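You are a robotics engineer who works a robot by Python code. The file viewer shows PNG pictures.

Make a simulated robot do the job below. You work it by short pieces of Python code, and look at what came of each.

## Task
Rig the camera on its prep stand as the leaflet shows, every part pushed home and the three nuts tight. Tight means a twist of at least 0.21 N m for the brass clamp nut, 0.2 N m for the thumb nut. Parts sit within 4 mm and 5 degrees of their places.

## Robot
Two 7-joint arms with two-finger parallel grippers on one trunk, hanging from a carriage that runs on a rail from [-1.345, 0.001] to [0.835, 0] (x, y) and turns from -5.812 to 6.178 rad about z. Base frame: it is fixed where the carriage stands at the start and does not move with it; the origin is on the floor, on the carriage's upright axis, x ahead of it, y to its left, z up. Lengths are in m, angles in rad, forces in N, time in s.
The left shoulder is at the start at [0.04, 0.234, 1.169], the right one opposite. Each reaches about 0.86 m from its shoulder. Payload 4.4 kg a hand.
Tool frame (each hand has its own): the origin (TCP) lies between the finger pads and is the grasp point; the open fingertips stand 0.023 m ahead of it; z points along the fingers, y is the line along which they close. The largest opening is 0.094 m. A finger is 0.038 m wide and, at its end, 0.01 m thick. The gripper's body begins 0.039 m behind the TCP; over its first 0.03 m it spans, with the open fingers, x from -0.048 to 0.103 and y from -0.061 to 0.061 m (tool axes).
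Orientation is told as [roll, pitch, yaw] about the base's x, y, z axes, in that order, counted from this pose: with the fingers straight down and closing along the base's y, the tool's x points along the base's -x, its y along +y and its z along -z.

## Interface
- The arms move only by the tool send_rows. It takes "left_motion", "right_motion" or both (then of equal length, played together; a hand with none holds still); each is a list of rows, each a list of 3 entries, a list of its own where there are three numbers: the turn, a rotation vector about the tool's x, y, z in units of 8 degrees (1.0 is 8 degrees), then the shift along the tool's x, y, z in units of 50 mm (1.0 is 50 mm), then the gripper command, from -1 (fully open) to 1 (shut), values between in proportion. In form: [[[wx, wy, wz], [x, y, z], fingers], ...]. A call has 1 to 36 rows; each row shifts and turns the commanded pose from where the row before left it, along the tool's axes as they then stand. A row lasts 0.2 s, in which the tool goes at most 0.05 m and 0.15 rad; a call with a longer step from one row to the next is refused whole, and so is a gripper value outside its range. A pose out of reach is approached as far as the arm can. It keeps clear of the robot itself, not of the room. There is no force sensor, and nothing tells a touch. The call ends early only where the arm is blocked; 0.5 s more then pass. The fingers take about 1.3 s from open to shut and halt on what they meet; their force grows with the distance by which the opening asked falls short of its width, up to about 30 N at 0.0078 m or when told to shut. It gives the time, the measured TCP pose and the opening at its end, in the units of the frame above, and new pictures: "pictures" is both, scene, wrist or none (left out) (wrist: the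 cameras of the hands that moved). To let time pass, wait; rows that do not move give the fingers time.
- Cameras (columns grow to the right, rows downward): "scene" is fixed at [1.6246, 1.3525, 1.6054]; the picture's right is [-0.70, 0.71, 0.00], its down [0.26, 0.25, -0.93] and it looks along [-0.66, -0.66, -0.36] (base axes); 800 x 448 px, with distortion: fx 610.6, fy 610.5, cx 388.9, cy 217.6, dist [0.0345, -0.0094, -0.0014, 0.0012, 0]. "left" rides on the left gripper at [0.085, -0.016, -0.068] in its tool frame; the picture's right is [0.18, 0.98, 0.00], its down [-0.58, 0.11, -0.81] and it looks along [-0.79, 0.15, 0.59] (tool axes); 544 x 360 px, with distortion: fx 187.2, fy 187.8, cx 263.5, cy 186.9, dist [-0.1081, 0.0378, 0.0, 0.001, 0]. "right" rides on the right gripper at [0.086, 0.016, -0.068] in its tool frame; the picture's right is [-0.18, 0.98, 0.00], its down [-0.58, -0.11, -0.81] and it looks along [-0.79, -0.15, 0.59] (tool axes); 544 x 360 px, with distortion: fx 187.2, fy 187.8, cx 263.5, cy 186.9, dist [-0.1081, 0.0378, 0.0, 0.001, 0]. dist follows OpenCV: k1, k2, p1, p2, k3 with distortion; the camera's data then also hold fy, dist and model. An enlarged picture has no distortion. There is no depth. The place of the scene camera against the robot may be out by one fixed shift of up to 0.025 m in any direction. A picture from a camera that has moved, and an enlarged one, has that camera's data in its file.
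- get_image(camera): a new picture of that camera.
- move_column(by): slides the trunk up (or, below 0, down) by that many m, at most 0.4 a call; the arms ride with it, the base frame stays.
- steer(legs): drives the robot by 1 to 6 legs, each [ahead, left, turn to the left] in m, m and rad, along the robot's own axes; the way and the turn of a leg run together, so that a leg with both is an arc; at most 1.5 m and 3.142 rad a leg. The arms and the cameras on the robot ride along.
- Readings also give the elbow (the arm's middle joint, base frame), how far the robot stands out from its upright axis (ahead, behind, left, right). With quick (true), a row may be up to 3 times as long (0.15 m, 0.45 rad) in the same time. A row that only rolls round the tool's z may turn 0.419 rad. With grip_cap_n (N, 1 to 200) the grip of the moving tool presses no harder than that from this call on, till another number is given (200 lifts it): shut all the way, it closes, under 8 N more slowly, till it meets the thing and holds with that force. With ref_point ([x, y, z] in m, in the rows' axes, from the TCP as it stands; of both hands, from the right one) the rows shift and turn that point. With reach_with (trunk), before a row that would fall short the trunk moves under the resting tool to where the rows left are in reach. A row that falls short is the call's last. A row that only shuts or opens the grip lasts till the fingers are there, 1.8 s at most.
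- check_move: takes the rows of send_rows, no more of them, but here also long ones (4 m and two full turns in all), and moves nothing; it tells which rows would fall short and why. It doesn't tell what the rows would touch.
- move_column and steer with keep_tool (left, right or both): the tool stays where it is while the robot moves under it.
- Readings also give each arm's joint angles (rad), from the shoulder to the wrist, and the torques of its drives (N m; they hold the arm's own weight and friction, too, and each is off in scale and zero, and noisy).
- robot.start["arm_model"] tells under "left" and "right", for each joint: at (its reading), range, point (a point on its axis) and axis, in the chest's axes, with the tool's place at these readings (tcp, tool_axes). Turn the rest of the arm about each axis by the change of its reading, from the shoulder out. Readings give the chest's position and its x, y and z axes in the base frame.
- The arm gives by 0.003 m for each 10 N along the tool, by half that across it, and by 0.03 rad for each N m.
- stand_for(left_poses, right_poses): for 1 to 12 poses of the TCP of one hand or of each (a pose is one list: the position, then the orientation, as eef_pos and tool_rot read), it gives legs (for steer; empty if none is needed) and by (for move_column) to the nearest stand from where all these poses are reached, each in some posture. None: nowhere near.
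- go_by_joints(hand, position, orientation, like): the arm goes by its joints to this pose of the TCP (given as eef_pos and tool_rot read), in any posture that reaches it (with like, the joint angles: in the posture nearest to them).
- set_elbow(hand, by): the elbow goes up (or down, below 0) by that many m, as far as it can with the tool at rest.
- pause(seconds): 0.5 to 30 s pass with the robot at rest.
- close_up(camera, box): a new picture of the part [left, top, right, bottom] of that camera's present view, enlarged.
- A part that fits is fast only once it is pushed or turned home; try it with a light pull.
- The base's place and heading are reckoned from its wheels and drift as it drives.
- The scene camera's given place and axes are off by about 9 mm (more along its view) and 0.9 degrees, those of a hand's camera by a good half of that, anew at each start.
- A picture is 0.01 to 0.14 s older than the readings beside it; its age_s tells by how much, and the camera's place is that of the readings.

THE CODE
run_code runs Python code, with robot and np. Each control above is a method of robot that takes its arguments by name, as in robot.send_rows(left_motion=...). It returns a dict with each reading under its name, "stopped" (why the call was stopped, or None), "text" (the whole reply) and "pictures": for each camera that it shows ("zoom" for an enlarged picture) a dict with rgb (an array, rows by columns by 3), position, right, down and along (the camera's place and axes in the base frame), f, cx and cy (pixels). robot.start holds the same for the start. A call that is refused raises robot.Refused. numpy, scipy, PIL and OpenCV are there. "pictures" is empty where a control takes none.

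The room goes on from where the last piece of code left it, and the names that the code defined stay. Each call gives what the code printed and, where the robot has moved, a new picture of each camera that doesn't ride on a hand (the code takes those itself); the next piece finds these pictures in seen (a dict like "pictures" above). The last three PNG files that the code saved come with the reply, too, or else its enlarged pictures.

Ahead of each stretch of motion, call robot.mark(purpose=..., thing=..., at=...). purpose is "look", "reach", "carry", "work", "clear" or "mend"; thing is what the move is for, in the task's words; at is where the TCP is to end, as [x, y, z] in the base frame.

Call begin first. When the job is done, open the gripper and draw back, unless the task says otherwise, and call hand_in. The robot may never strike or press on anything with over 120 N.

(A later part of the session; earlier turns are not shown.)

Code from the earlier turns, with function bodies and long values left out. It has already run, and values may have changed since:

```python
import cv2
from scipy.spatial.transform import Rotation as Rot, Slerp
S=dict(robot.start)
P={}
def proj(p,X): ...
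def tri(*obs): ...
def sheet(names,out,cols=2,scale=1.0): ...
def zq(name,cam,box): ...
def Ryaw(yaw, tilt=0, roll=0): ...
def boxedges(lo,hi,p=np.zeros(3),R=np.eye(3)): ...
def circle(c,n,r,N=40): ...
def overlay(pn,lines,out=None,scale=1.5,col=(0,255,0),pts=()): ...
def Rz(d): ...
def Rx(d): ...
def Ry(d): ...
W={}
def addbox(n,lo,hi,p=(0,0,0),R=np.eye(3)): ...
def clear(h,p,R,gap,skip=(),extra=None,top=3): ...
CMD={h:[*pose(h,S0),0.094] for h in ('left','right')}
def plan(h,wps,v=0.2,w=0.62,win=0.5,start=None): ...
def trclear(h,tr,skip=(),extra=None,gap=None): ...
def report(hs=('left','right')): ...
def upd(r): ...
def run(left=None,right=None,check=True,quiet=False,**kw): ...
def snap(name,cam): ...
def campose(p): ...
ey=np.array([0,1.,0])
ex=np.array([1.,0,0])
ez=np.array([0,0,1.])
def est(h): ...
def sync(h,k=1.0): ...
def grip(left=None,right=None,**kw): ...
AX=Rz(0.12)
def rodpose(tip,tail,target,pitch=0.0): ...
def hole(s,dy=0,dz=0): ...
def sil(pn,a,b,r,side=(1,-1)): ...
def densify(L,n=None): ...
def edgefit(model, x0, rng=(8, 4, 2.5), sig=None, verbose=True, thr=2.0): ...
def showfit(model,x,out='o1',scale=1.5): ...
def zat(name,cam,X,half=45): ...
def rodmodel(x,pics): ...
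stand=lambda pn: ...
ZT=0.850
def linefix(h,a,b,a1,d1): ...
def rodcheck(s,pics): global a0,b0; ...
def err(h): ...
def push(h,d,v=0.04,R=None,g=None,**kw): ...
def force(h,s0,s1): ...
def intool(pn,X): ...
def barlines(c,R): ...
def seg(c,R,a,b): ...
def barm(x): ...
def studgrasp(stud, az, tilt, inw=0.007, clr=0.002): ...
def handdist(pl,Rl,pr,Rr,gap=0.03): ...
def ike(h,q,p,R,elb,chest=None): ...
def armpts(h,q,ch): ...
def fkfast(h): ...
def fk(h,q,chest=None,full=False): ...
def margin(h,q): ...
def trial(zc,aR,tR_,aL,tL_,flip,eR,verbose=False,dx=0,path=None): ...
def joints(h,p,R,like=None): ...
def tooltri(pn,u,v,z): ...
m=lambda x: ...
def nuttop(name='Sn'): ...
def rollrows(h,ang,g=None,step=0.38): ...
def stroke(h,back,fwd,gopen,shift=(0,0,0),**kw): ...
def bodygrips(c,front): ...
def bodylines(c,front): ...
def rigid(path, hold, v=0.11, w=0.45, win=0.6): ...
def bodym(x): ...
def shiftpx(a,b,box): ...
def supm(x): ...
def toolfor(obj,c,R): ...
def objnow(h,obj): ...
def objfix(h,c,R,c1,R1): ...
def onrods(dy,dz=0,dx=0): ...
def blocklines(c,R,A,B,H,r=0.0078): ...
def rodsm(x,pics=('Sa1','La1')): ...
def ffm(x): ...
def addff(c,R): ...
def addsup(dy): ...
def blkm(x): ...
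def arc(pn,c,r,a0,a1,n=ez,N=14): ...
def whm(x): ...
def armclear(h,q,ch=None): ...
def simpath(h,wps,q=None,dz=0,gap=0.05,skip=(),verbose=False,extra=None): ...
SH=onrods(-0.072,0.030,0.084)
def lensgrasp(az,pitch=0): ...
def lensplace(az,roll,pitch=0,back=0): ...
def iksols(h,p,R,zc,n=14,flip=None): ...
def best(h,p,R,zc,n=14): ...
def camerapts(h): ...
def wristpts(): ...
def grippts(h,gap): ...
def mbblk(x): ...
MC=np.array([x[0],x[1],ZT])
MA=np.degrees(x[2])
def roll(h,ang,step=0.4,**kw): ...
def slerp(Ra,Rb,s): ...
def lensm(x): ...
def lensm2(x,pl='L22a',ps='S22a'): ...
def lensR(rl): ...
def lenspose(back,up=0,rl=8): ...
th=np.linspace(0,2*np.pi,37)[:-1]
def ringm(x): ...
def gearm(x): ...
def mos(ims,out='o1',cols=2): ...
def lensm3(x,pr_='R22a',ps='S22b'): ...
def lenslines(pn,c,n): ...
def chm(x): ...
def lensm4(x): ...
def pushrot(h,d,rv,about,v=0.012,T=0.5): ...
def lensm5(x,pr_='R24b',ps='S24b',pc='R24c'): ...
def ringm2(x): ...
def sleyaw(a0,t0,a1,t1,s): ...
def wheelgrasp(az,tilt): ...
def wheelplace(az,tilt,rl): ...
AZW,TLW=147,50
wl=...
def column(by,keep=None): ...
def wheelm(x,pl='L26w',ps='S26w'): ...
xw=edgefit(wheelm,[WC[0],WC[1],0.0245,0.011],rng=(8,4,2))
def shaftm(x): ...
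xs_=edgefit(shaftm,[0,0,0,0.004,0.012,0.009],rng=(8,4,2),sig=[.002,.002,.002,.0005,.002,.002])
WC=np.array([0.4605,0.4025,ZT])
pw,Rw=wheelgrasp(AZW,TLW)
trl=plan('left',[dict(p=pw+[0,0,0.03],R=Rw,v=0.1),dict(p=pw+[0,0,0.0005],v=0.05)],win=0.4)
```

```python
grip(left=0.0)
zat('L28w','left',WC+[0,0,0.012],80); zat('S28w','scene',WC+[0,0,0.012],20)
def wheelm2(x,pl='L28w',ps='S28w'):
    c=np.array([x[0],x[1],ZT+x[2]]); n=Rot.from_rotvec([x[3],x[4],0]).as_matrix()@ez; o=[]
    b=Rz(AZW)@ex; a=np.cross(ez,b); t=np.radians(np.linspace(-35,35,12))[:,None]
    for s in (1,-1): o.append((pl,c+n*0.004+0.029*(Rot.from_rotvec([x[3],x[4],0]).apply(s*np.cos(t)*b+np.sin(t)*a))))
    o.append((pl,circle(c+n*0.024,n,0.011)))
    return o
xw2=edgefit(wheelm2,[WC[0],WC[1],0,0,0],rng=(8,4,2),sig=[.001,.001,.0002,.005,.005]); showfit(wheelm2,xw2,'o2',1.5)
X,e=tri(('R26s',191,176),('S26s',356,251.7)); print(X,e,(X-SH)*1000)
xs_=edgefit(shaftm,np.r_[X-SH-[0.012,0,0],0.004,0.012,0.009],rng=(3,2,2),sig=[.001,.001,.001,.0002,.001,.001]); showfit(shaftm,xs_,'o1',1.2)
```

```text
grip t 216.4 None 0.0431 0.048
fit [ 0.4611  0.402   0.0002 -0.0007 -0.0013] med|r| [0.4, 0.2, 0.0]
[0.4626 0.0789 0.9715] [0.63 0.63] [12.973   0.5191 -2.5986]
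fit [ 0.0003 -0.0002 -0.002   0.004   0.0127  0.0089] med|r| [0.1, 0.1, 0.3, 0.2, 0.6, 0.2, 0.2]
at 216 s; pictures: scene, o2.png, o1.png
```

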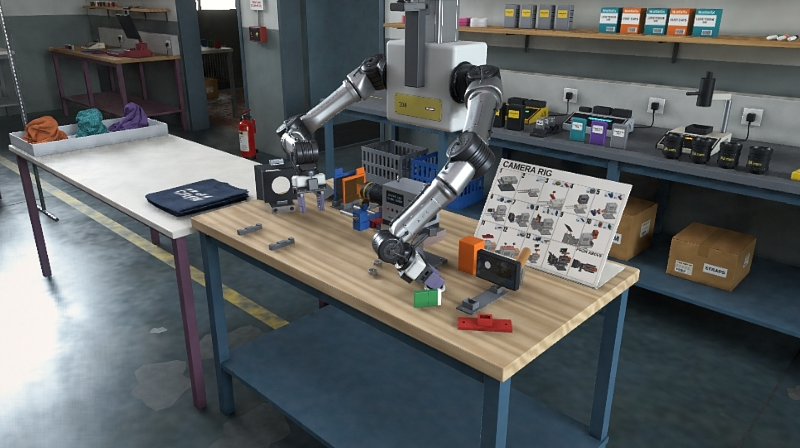

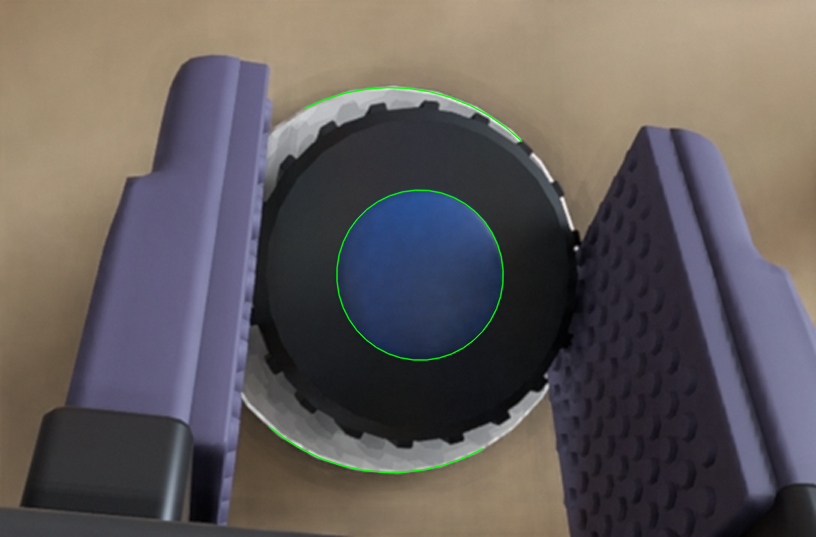

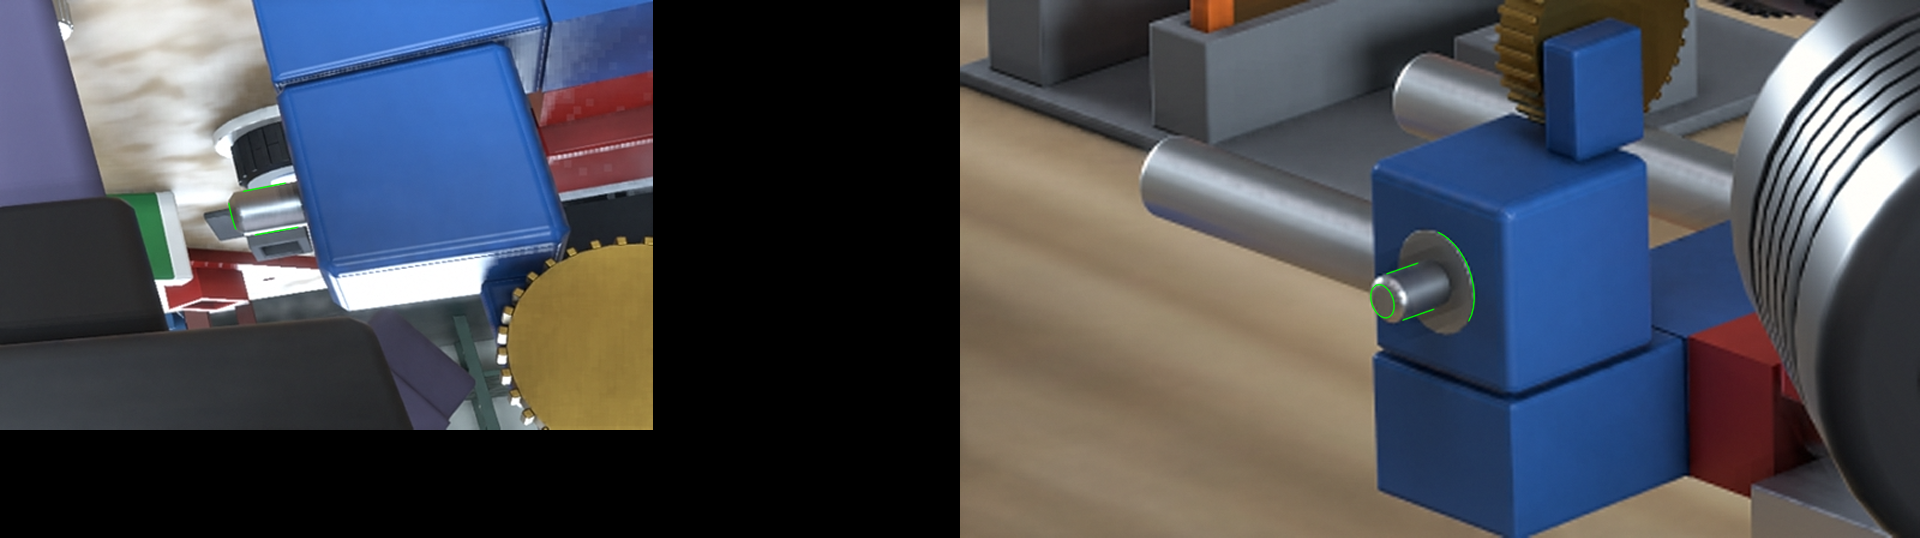

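```python
zat('R28f','right',onrods(-0.089,0,0.02),100); zat('S28f','scene',onrods(-0.072,0.01,0.05),22)
def ffm(x):
    c=onrods(-0.072,0,0)+x[:3]; R=AX@Rot.from_rotvec([x[3],x[4],x[5]]).as_matrix(); o=[]
    zb,zt=-0.0125,0.0125
    o+= [('R28f',seg(c,R,(-0.04,-0.017,zb),(-0.005,-0.017,zb))),('R28f',seg(c,R,(0.045,-0.017,zb),(0.08,-0.017,zb))),('R28f',seg(c,R,(-0.04,-0.017,zt),(0.04,-0.017,zt))),('R28f',seg(c,R,(0.084,-0.017,zb+0.002),(0.084,-0.017,zt-0.002))),('R28f',seg(c,R,(-0.044,-0.017,zb+0.002),(-0.044,-0.017,zt-0.002)))]
    o+= [('S28f',seg(c,R,(0.084,-0.015,zb),(0.084,0.015,zb))),('S28f',seg(c,R,(0.08,0.017,zb),(0.046,0.017,zb))),('S28f',seg(c,R,(0.084,-0.017,zb+0.002),(0.084,-0.017,zt-0.002))),('S28f',seg(c,R,(0.084,0.017,zb+0.002),(0.084,0.017,zt-0.002)))]
    return o
xf_=edgefit(ffm,np.zeros(6),rng=(8,4,2),sig=[.001,.001,.001,.01,.02,.01]); showfit(ffm,xf_,'o1',1.2)
tp,tR_=est('left'); Ro=Rz(AZW)
WOBJ=(tR_.T@(np.array([xw2[0],xw2[1],ZT+0.0001])-tp),tR_.T@Ro); print(WOBJ[0])
SH2=SH+xs_[:3]
def wheelR(rl=0,dn=0): return AX@Ry(dn)@Rx(rl)@Ry(90)
def wheelpose(back,rl=0,dn=0): return toolfor(WOBJ,SH2+wheelR(rl,dn)[:,2]*back,wheelR(rl,dn))
WP=np.array([[r*np.cos(a),r*np.sin(a),z] for r,z in [(0.029,0),(0.029,0.0045),(0.0225,0.024),(0.015,0)] for a in th])@WOBJ[1].T+WOBJ[0]
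W.pop('wheel',None);W.pop('wheel2',None)
for rl in (0,10):
    p1,R1=wheelpose(0.018,rl)
    wl=[dict(p=pw+[0.003,0,0.05],v=0.14),dict(p=(0.54,0.32,1.0),R=slerp(Rw,R1,0.3)),dict(p=(0.545,0.17,1.0),R=slerp(Rw,R1,0.75)),dict(p=p1+[0.02,0,0],R=R1),dict(p=p1,v=0.06)]
    trl=plan('left',wl,v=0.2,w=0.62,win=0.6)
    print(len(trl),trclear('left',trl,extra=WP,gap=0.045))
    q,inf=simpath('left',[(p,R) for p,R,g in trl[::2]]+[trl[-1][:2]]); print(q,inf)
    print(min(handdist(p,R,*CMD['right'][:2]) for p,R,g in trl))
```

```text
fit [ 0.0002 -0.     -0.0001  0.0068  0.0089 -0.004 ] med|r| [0.2, 0.0, 0.2, 0.3, 0.0, 0.0, 0.2, 1.9, 0.3]
[-0.0215  0.      0.0293]
29 [(6.3, 'table', 0, [-0.022, -0.029, 0.029]), (9.0, 'ff4', 28, [-0.03, -0.007, 0.019]), (18.3, 'ff', 28, [-0.005, -0.015, 0.049]), (18.3, 'ff2', 28, [-0.005, -0.015, 0.049])]
[ 1.2467  0.2418 -1.7112  1.0728  1.9117 -1.7033 -2.3179] {'err': 0.0, 'lim': 0.24, 'j6': 1.7, 'arm': (0.038, 'bstudR'), 'trav': 4.5}
0.06950042196914333
28 [(6.3, 'table', 0, [-0.022, -0.029, 0.029]), (9.0, 'ff4', 27, [-0.029, -0.01, 0.02]), (18.3, 'ff', 27, [-0.004, -0.01, 0.05]), (18.3, 'ff2', 27, [-0.018, -0.014, 0.033])]
[ 1.2852  0.1777 -1.8044  1.0257  1.9088 -1.7566 -2.2274] {'err': 0.0, 'lim': 0.21, 'j6': 1.72, 'arm': (0.04, 'body'), 'trav': 4.3}
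0.05815464556297762
at 216 s; pictures: o1.png
```

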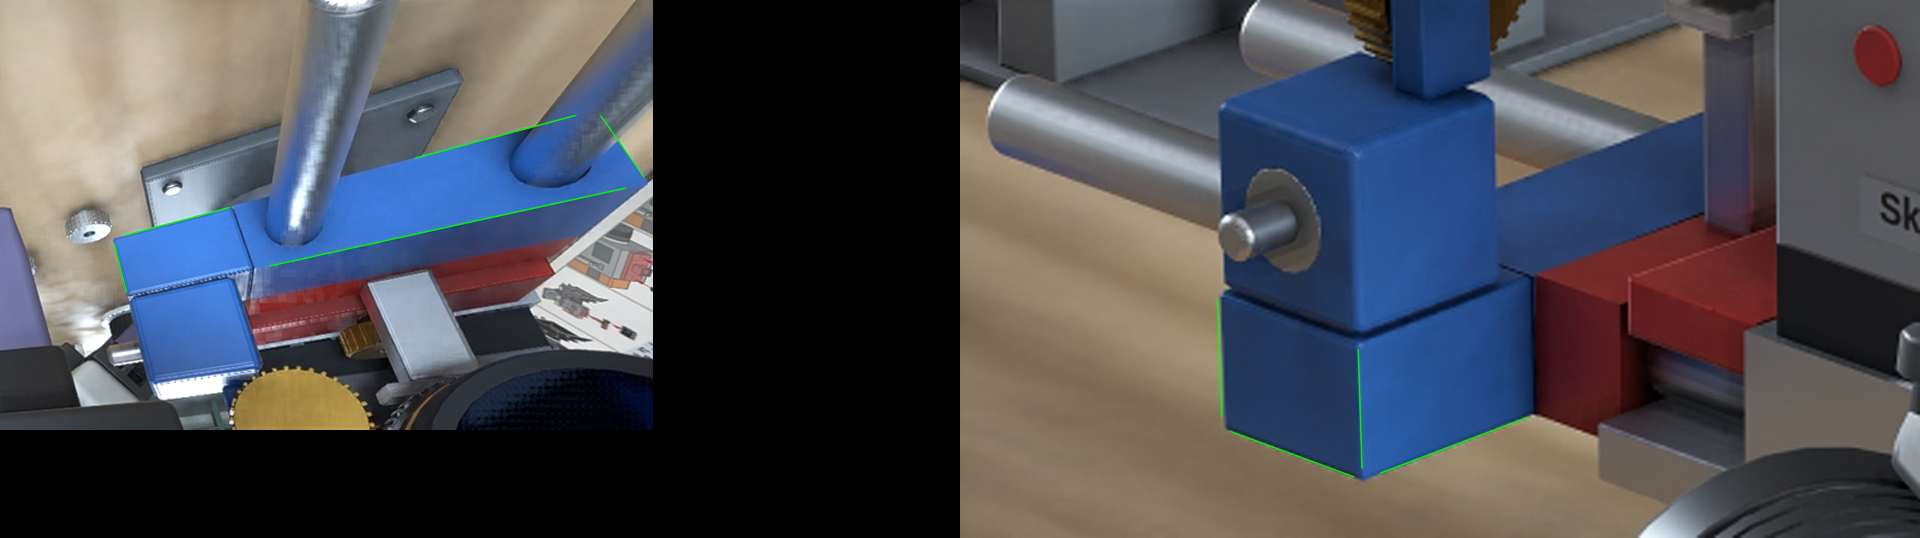

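```python
p1,R1=wheelpose(0.0175,0,0.5)
wl=[dict(p=pw+[0.003,0,0.05],v=0.14),dict(p=(0.54,0.32,1.0),R=slerp(Rw,R1,0.3)),dict(p=(0.545,0.17,1.0),R=slerp(Rw,R1,0.75)),dict(p=p1+[0.02,0,0],R=R1),dict(p=p1,v=0.06)]
trl=plan('left',wl,v=0.2,w=0.62,win=0.6)
robot.mark(purpose='carry',thing='focus wheel',at=wheelpose(0)[0].tolist())
run(left=trl)
c_,R_=objnow('left',WOBJ); print((c_-SH2)*1000,R_[:,2])
zat('R29s','right',SH2+[0.015,0,0],45); zat('S29s','scene',SH2+[0.015,0,0],20); zat('L29w','left',c_,80)
def wheelm3(x,pr_='R29s',ps='S29s',pl='L29w'):
    c=c_+x[:3]; n=Rot.from_rotvec([0,x[3],x[4]]).as_matrix()@R_[:,2]; o=[]
    o.append((pr_,circle(c+n*0.0005,n,0.029))); o.append((ps,circle(c+n*0.004,n,0.029))); o.append((ps,circle(c+n*0.024,n,0.011))); o.append((pl,circle(c+n*0.024,n,0.011)));o.append((pl,circle(c+n*0.004,n,0.029)))
    return o
showfit(wheelm3,np.zeros(5),'o1',1.2)
```

```text
t 222.5 rows 29
left p [0.5037 0.079  0.9797] err mm [ 0.9  0.9 -0.5] rot mrad [-3.8  3.2  5.2] gap 0.0432 
   q [1.211, 0.248, -1.637, 1.07, 1.862, -1.747, -2.306] tq [19.33, 0.12, 6.02, 1.61, 0.72, -0.63, 0.24] elb [0.3842, 0.2953, 1.2062]
[18.1244  0.0268 -0.8026] [ 0.9999  0.0061 -0.0116]
at 223 s; pictures: scene, o1.png
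```

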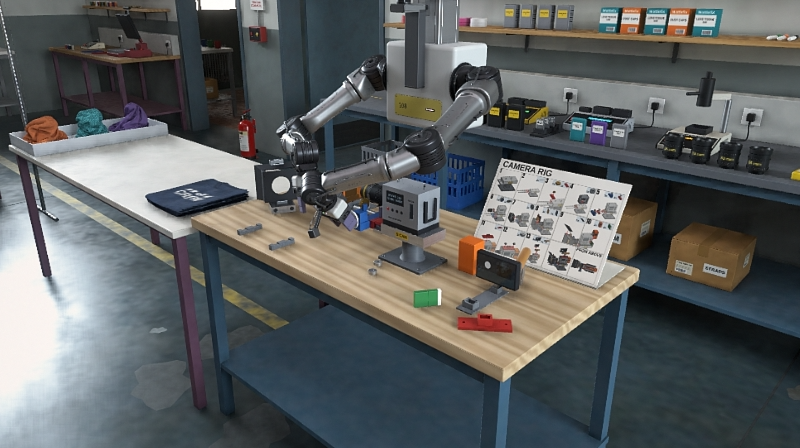

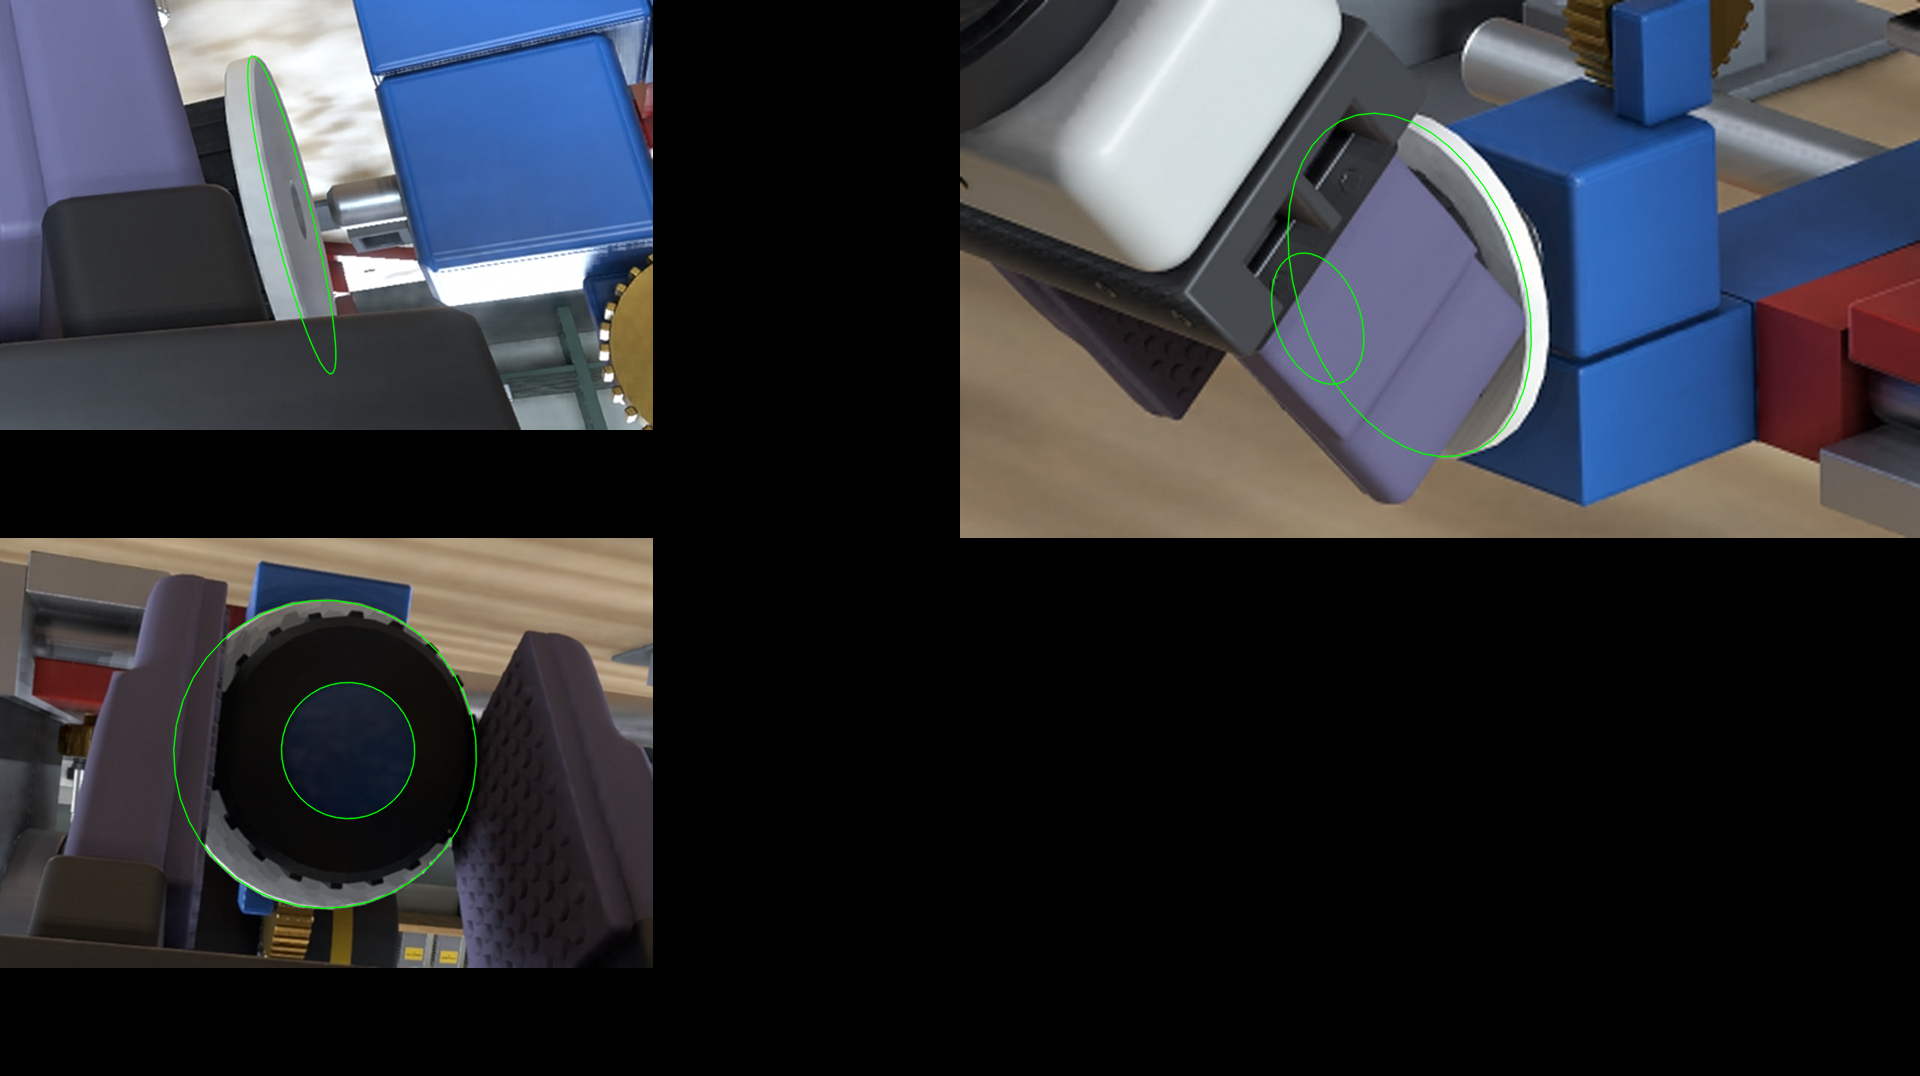

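```python
def ringarc(c,n,r,a0,a1,ref=ez,N=14):
    n=np.array(n,float); u=np.array(ref,float)-n*(np.array(ref,float)@n); u/=np.linalg.norm(u); b=np.cross(n,u); t=np.radians(np.linspace(a0,a1,N))[:,None]
    return c+r*(np.cos(t)*u+np.sin(t)*b)
def wheelm3(x,pr_='R29s',ps='S29s'):
    c=c_+x[:3]; n=Rot.from_rotvec([0,x[3],x[4]]).as_matrix()@R_[:,2]; o=[]
    o.append((pr_,ringarc(c+n*0.0003,n,0.029,190,320))); o.append((pr_,ringarc(c+n*0.004,n,0.029,70,175)))
    o.append((pr_,ringarc(c,n,x[5],0,360,N=24)))
    o.append((ps,ringarc(c+n*0.0003,n,0.029,200,345)))
    return o
x3=edgefit(wheelm3,[0,0,0,0,0,0.005],rng=(4,3,2),sig=[.001,.001,.001,.003,.003,.001]); showfit(wheelm3,x3,'o1',1.2)
print((c_+x3[:3]-SH2)*1000)
def ffL(x):
    c=SH2+[0,x[0],x[1]]; R=AX@Ry(0.5)
    return [('L29w',seg(c,R,(0,-0.015,-0.041),(0,0.015,-0.041))),('L29w',seg(c,R,(0,-0.017,-0.040),(0,-0.017,-0.034))),('L29w',seg(c,R,(0,0.017,-0.040),(0,0.017,-0.034)))]
x4=edgefit(ffL,[0,0],rng=(6,3,2)); showfit(ffL,x4,'o2',1.5)
```

```text
fit [-0.0004 -0.0005 -0.0005 -0.0005  0.0084  0.0053] med|r| [0.2, 2.0, 0.3, 0.2]
[17.6972 -0.4585 -1.2684]
fit [-0.0001 -0.0002] med|r| [0.0, 0.2, 1.1]
at 223 s; pictures: o1.png, o2.png
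```

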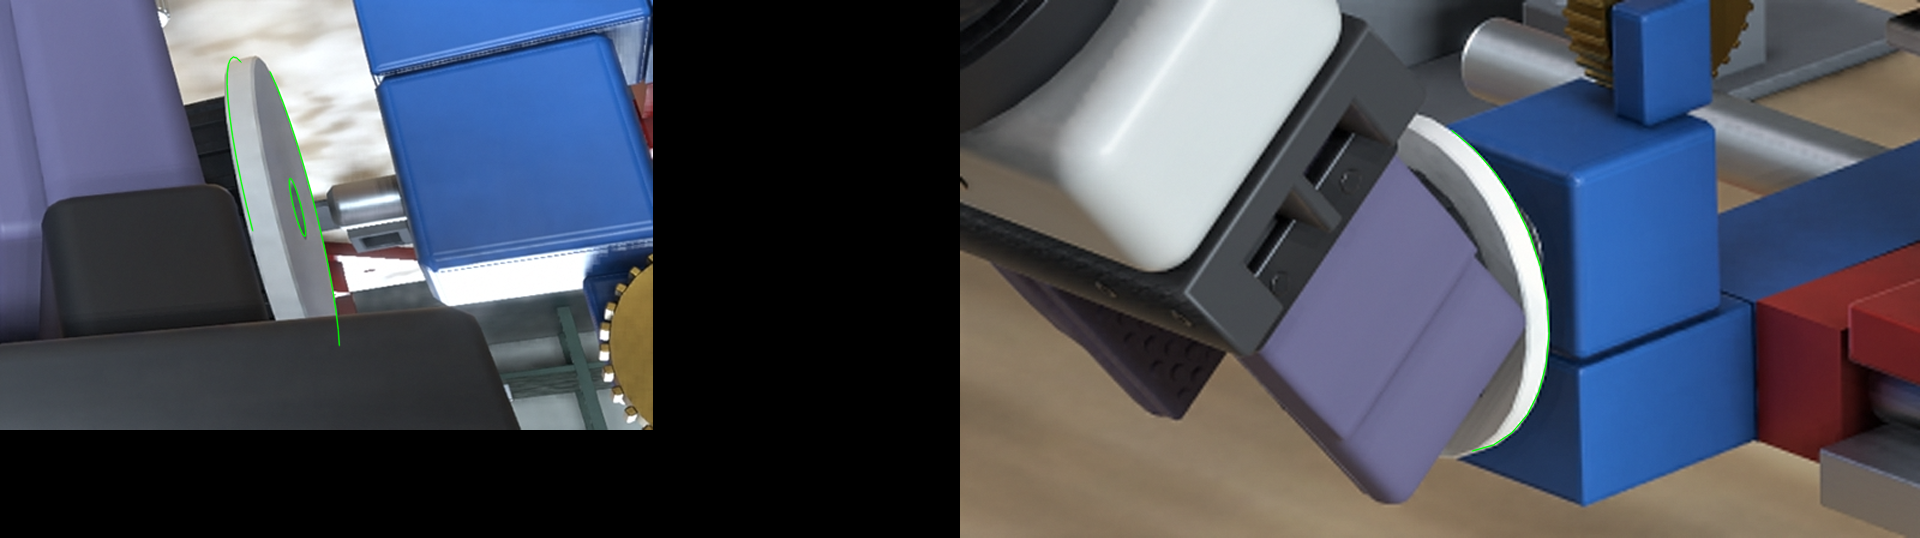

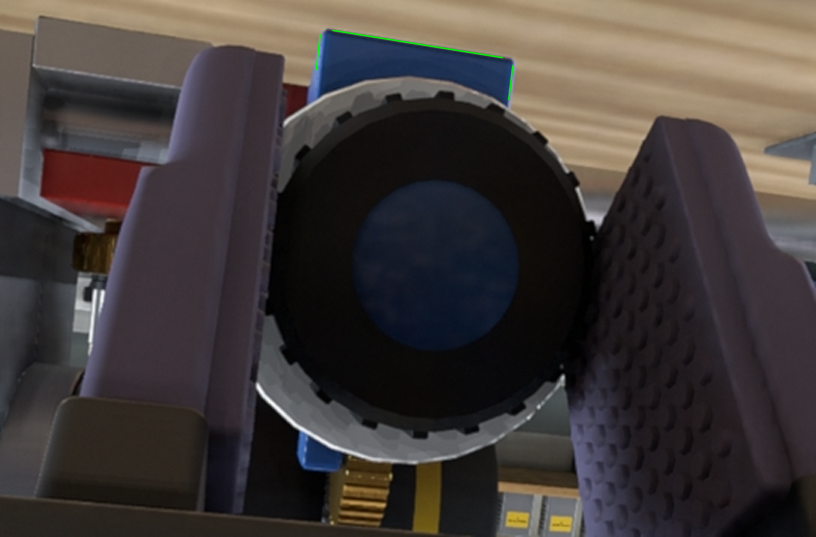

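```python
robot.mark(purpose='work',thing='focus wheel',at=wheelpose(0)[0].tolist())
s0=dict(S); e0=err('left')
cnow=SH2+[0.0179,-0.0002,-0.0010]
nn=wheelR(0,0.5)[:,2]
Rn=Rot.from_rotvec([0,0,0.003]).as_matrix()@R_
pa,Ra=objfix('left',cnow,Rn,SH2+nn*0.0145,wheelR(0,0.5))
run(left=plan('left',[dict(p=pa,R=Ra,T=0.4),dict(p=pa-nn*0.0085,v=0.015)],win=0.3),quiet=True)
c2,R2=objnow('left',WOBJ); print((c2-SH2)*1000,R2[:,2],err('left')-e0,force('left',s0,S))
if abs((err('left')-e0)[0])<1.5:
    push('left',-nn*0.0095,v=0.015)
    c2,R2=objnow('left',WOBJ); print((c2-SH2)*1000,R2[:,2],err('left')-e0,force('left',s0,S))
zat('R30s','right',SH2+[0.008,0,0],45); zat('S30s','scene',SH2+[0.015,0,0],20); sheet(['R30s','S30s'],'o1')
```

```text
[ 5.3333 -0.3932 -0.3404] [ 0.9999 -0.0003 -0.0101] [-0.8774 -0.5928 -0.5315] [-1.6  1.7  0.6  0.  -0.2 -0.1]
push [-9.5 -0.   0.1] lag change [4.  0.  1.4] pos [0.4851 0.0776 0.9815] gap 0.0434 tq [17.93, 0.66, 5.0, 3.26, 1.29, -1.79, 0.32]
[-0.0975 -0.483   0.9043] [ 1.      0.0017 -0.0022] [ 3.1253 -0.5828  0.9102] [-8.   3.2  3.   0.1 -0.1  0. ]
at 225 s; pictures: scene, o1.png
```

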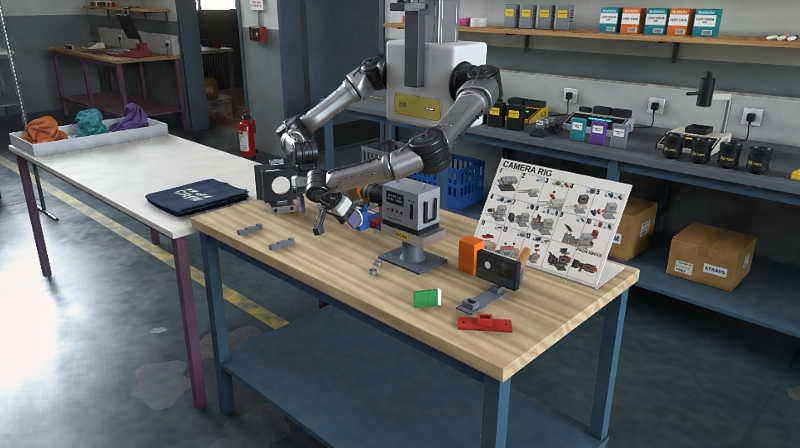

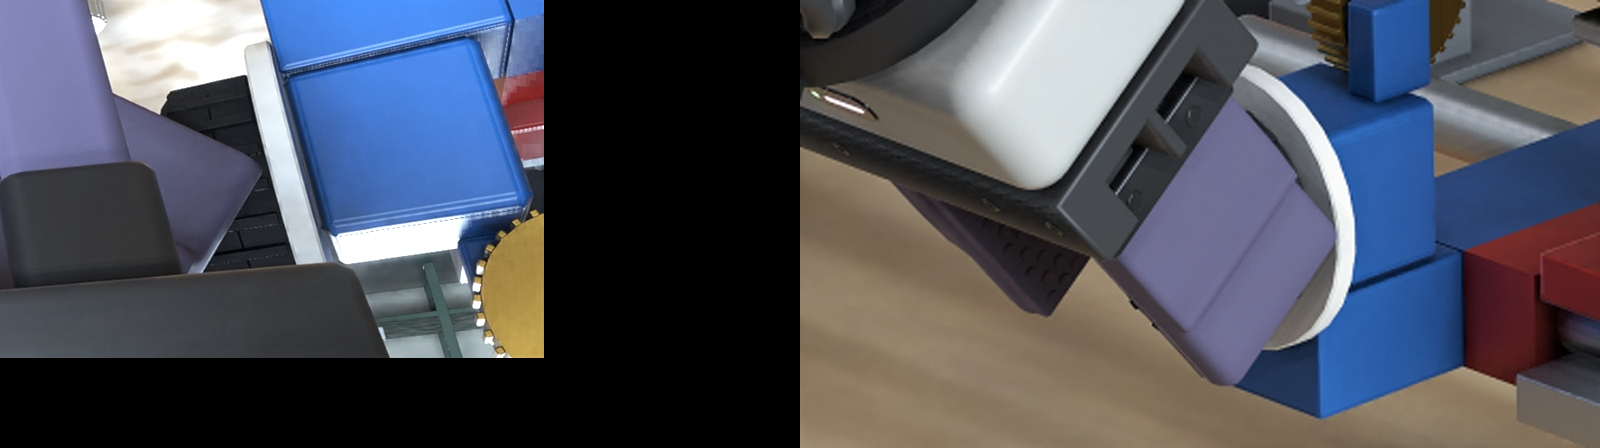

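```python
zat('Smb3','scene',MC+[0,-0.03,0.1] if len(MC)==3 else np.r_[MC,0.95],50)
print(MC,MA)
vis=[]
for n,p in P.items():
    if p['cam']=='scene': continue
    try:
        C,Rc=campose(p); X=np.array([0.36,-0.44,0.96]); z=(X-C)@Rc[:,2]; u,v=proj(p,X)
        if z>0.05 and 0<u<p['rgb'].shape[1] and 0<v<p['rgb'].shape[0] and np.degrees(np.arccos(z/np.linalg.norm(X-C)))<65: vis.append((n,np.round(C,2).tolist(),int(p['f']),int(u),int(v)))
    except Exception as e: pass
print(vis)
zq('a','scene',[500,198,560,232]); zq('b','scene',[528,208,588,242]); zq('c','scene',[546,243,590,276])
sheet(['Smb3','a','b','c'],'o1')
```

```text
[ 0.3814 -0.3892  0.85  ] -26.263864842419643
[('R1', [0.57, -0.17, 1.06], 187, 169, 247), ('R1b', [0.57, -0.17, 1.06], 607, 435, 311), ('R2', [0.57, -0.17, 0.94], 187, 143, 331), ('R3', [0.57, -0.17, 0.94], 187, 142, 331), ('R7', [0.2, 0.0, 1.0], 187, 133, 294), ('R9', [-0.03, 0.02, 1.17], 187, 184, 202), ('R11', [-0.03, 0.03, 1.07], 187, 173, 206), ('R11d', [-0.03, 0.03, 1.07], 443, 353, 334), ('L13', [0.15, 0.19, 1.1], 187, 166, 211), ('R13', [0.53, 0.07, 1.04], 187, 356, 277), ('L13d', [0.15, 0.19, 1.1], 931, 315, 269)]
at 225 s; pictures: o1.png
```

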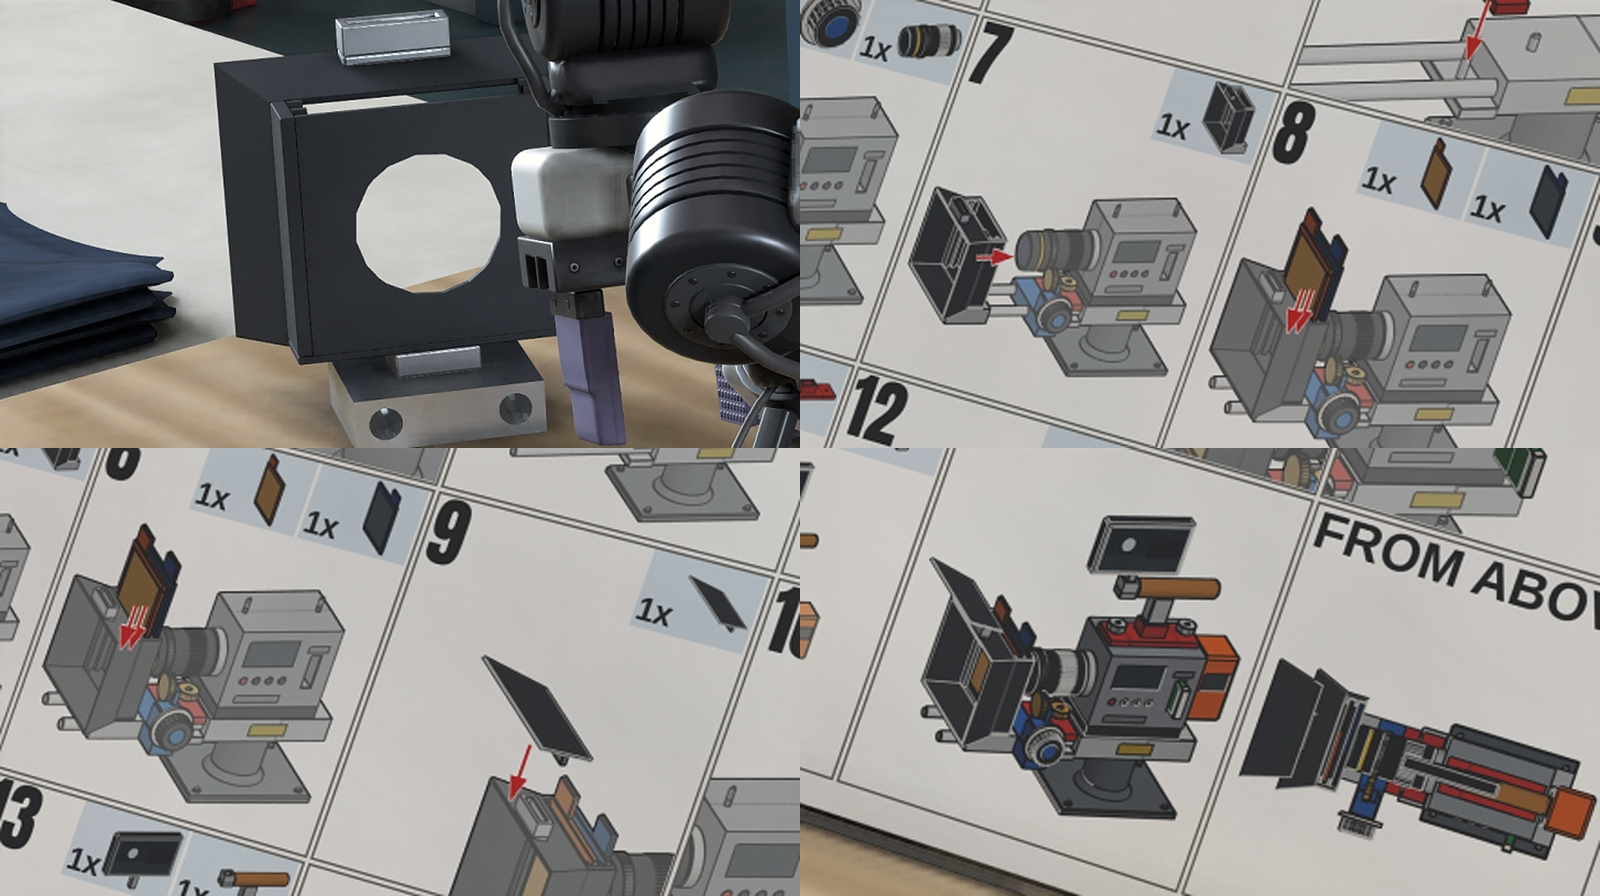

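```python
def crop(pn,X,half,scale):
    u,v=proj(pn,np.array(X)); im=P[pn]['rgb']; a=int(max(0,u-half)); b=int(max(0,v-half*0.66)); c=im[b:b+int(half*1.32),a:a+2*half]
    return cv2.resize(c,None,fx=scale,fy=scale,interpolation=cv2.INTER_CUBIC)
X=np.array([0.36,-0.44,0.94])
mos([P['Smb']['rgb'],P['Smb2']['rgb'],crop('R1',X,70,5),crop('R11',X,60,6),crop('L13',X,45,8),P['L13d']['rgb']])
```

```text
at 225 s; pictures: o1.png
```

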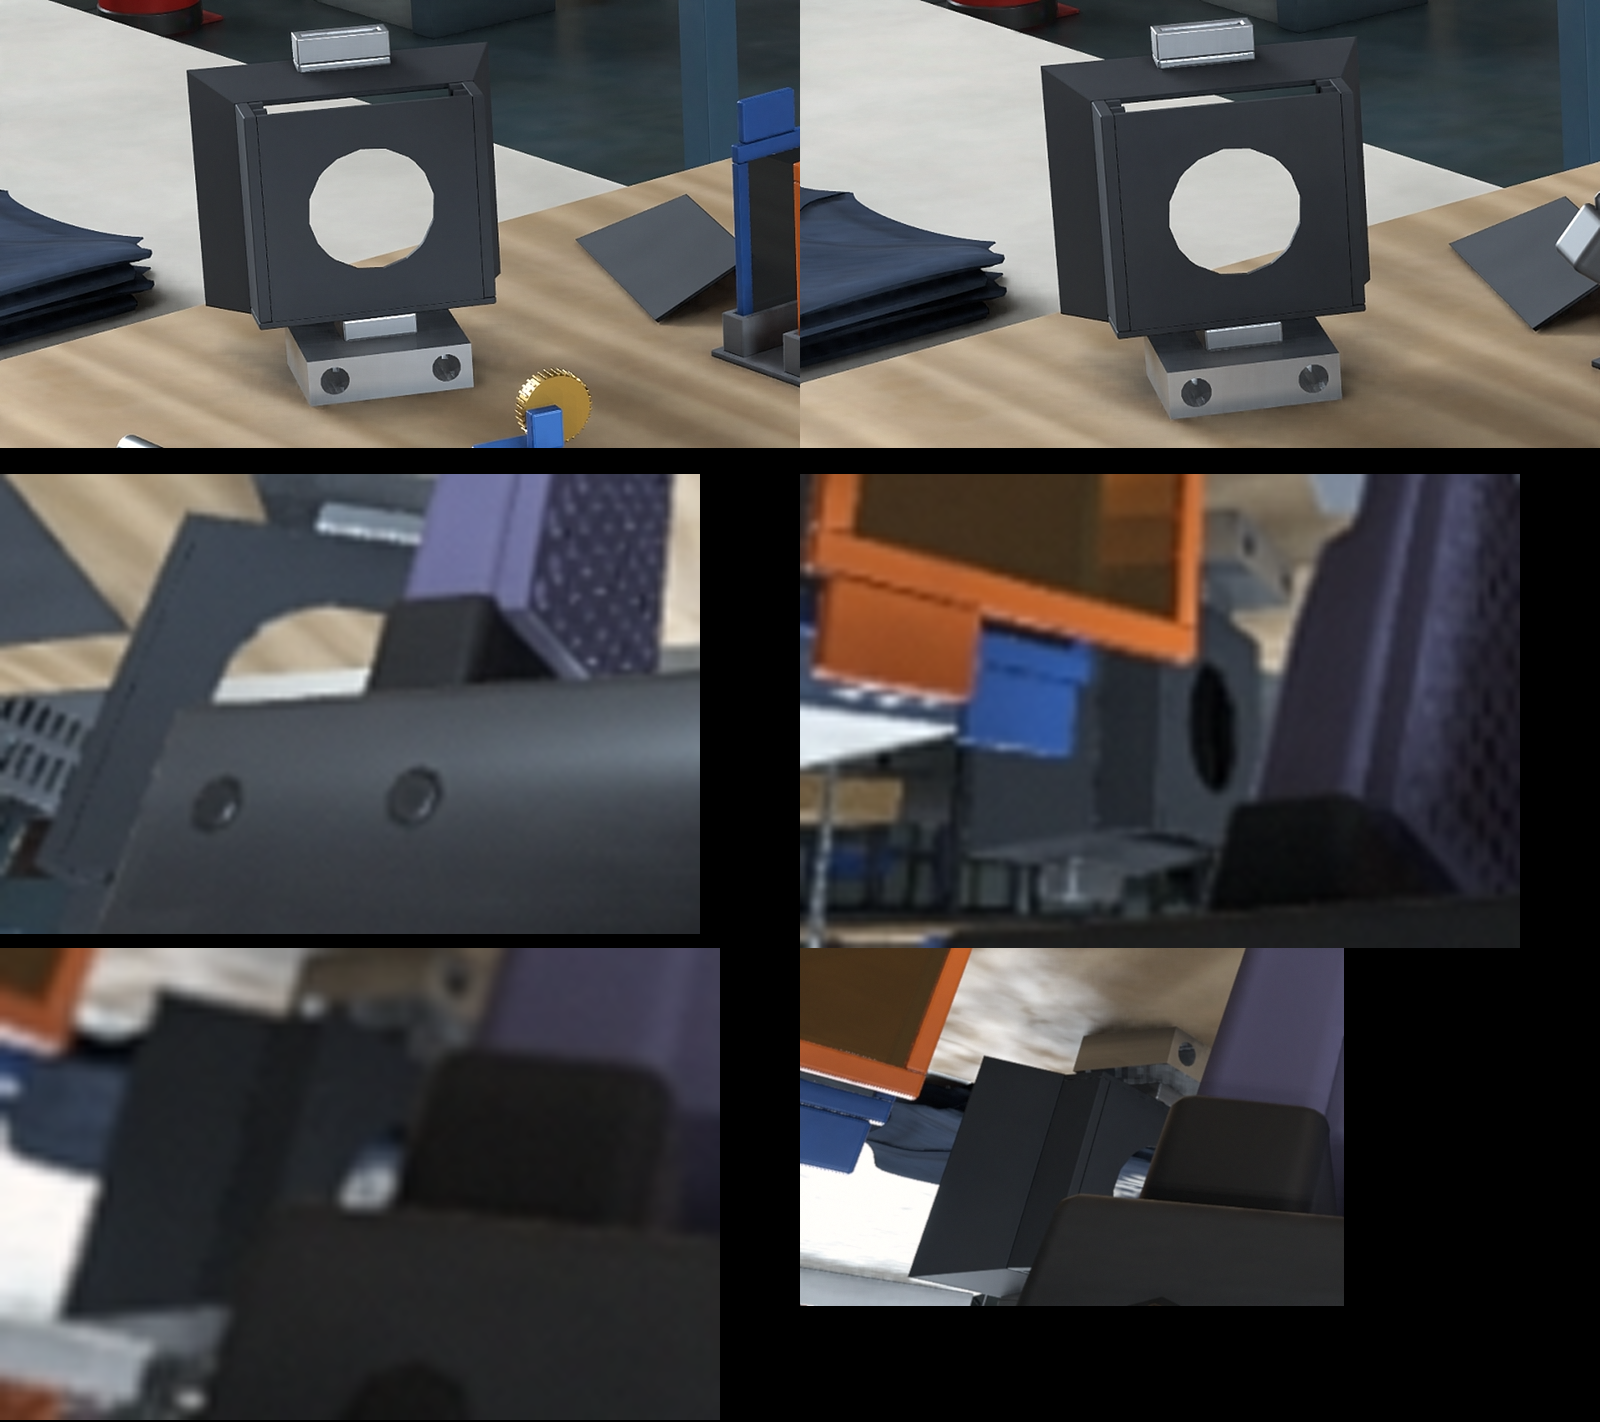

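```python
addbox('wheel',(0,-0.029,-0.029),(0.0045,0.029,0.029),SH2); addbox('wheel2',(0,-0.0225,-0.0225),(0.024,0.0225,0.0225),SH2)
pl_,Rl_=est('left')
robot.mark(purpose='clear',thing='focus wheel',at=(pl_+[0.015,0,0.13]).tolist())
run(left=plan('left',[dict(p=CMD['left'][0]+[0.0034,0,0.0003],T=0.3)],win=0.2),quiet=True)
grip(left=0.062)
run(left=plan('left',[dict(p=CMD['left'][0]+[0.016,0,0.022],v=0.1)],win=0.3),quiet=True)
column(0.11)
zat('R31s','right',SH2+[0.008,0,0],45); zat('S31s','scene',SH2+[0.015,0,0],20)
def wheelm4(x,pr_='R31s',ps='S31s'):
    c=SH2+x[:3]; n=Rot.from_rotvec([0,x[3],x[4]]).as_matrix()@AX@ex; o=[]
    o.append((ps,circle(c+n*0.024,n,0.011))); o.append((ps,ringarc(c+n*0.0003,n,0.029,200,345))); o.append((pr_,ringarc(c+n*0.0003,n,0.029,0,150)))
    return o
showfit(wheelm4,np.zeros(5),'o1',1.2)
LPARK=(np.array([0.2256,0.1255,1.0517]),Ryaw(-52,-14))
wl=[dict(p=(0.47,0.07,1.15),R=sleyaw(0,-40,128,-14,0.2)),dict(p=(0.32,0.06,1.15),R=sleyaw(0,-40,128,-14,0.65)),dict(p=(0.24,0.10,1.08),R=sleyaw(0,-40,128,-14,0.93)),dict(p=LPARK[0],R=LPARK[1],g=0.07)]
trl=plan('left',wl,v=0.2,w=0.65,win=0.6); print(len(trl),trclear('left',trl)); print(simpath('left',[(p,R) for p,R,g in trl[::3]]+[trl[-1][:2]]))
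```

```text
grip t 227.1 None 0.0622 0.048
column None 0.109 [-0.0004, -0.0005, 1.4492] 230.1
left p [0.4999 0.0781 1.1104] err mm [-0.9  0.1 -3.2] rot mrad [-6.6  3.1  1.2] gap 0.0622 
   q [1.25, 0.269, -1.649, 1.133, 1.897, -1.754, -2.274] tq [20.06, 0.44, 6.29, 1.9, 0.72, -0.65, 0.31] elb [0.3911, 0.3025, 1.3336]
right p [ 0.5003 -0.0744  1.0993] err mm [ 0.3  0.6 -0.7] rot mrad [-4.6 -2.3  0.2] gap 0.048 
   q [0.888, 0.499, -1.196, 1.742, 1.009, -1.428, -0.089] tq [21.3, 2.09, 7.66, 3.07, 0.11, 0.22, 0.15] elb [0.3148, -0.3906, 1.2403]
21 [(38.9, 'body', 16, [0.02, 0.045, -0.005]), (40.9, 'lensB', 14, [0.019, 0.041, 0.023]), (41.1, 'lensA', 15, [0.019, 0.041, 0.023]), (50.5, 'body_v', 16, [0.019, 0.041, 0.023])]
(array([ 0.6631,  0.8072, -1.6484,  2.4492,  0.439 , -1.4188,  0.7576]), {'err': 0.0, 'lim': 0.05, 'j6': 1.16, 'arm': (0.121, 'body'), 'trav': 8.2})
at 230 s; pictures: scene, o1.png
```

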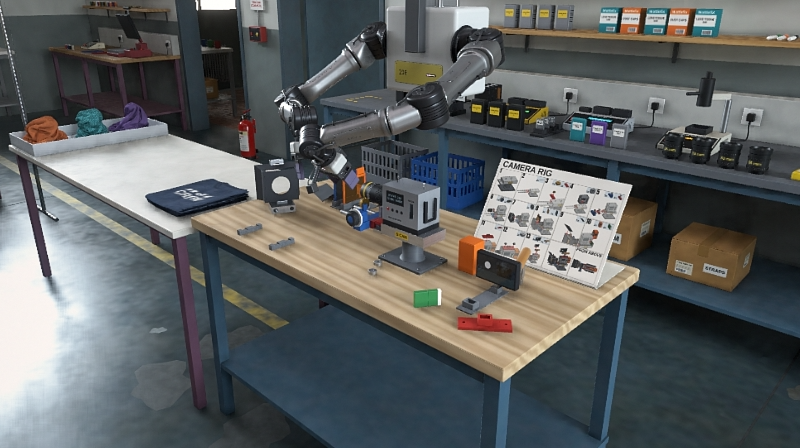

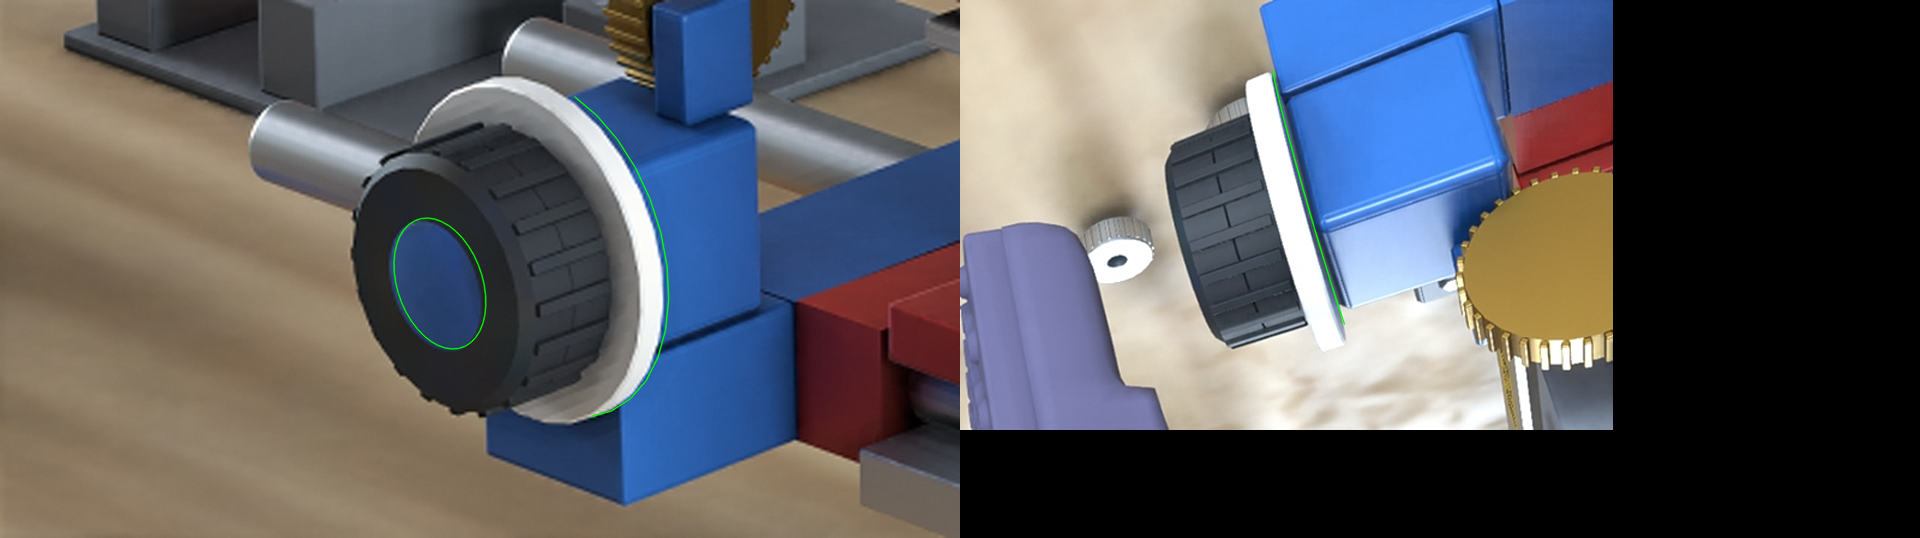

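```python
xw4=edgefit(wheelm4,np.zeros(5),rng=(6,3,2),sig=[.002,.001,.001,.03,.03]); XW0=xw4.copy()
MR=Rz(MA)
zat('S31m','scene',MC+MR@np.array([0,-0.05,0.095]),52); zat('S31t','scene',MC+MR@np.array([0,-0.06,0.165]),26); zat('S31b','scene',MC+MR@np.array([0,-0.02,0.02]),26)
def mbpt(x,y,z): return MC+MR@np.array([x,y,z])
def mblines(c,R):
    L=boxedges((-0.044,-0.07,0),(0.044,0,0.025),c,R)+boxedges((-0.0636,-0.055,0.0385),(0.0636,-0.0255,0.157),c,R)
    L+=[seg(c,R,(-0.081,-0.099,0.165),(0.081,-0.099,0.165)),seg(c,R,(0.081,-0.099,0.031),(0.081,-0.099,0.165))]
    L+=[circle(c+R@np.array([s*0.0297,0,0.0125]),R@ey,0.0077) for s in (1,-1)]
    return L
mos([overlay('S31m',mblines(MC,MR),None,1),overlay('S31b',mblines(MC,MR),None,1),P['S31t']['rgb']])
```

```text
fit [ 0.0008 -0.0001  0.0001  0.0152 -0.008 ] med|r| [0.2, 0.7, 0.2]
at 230 s; pictures: o1.png
```

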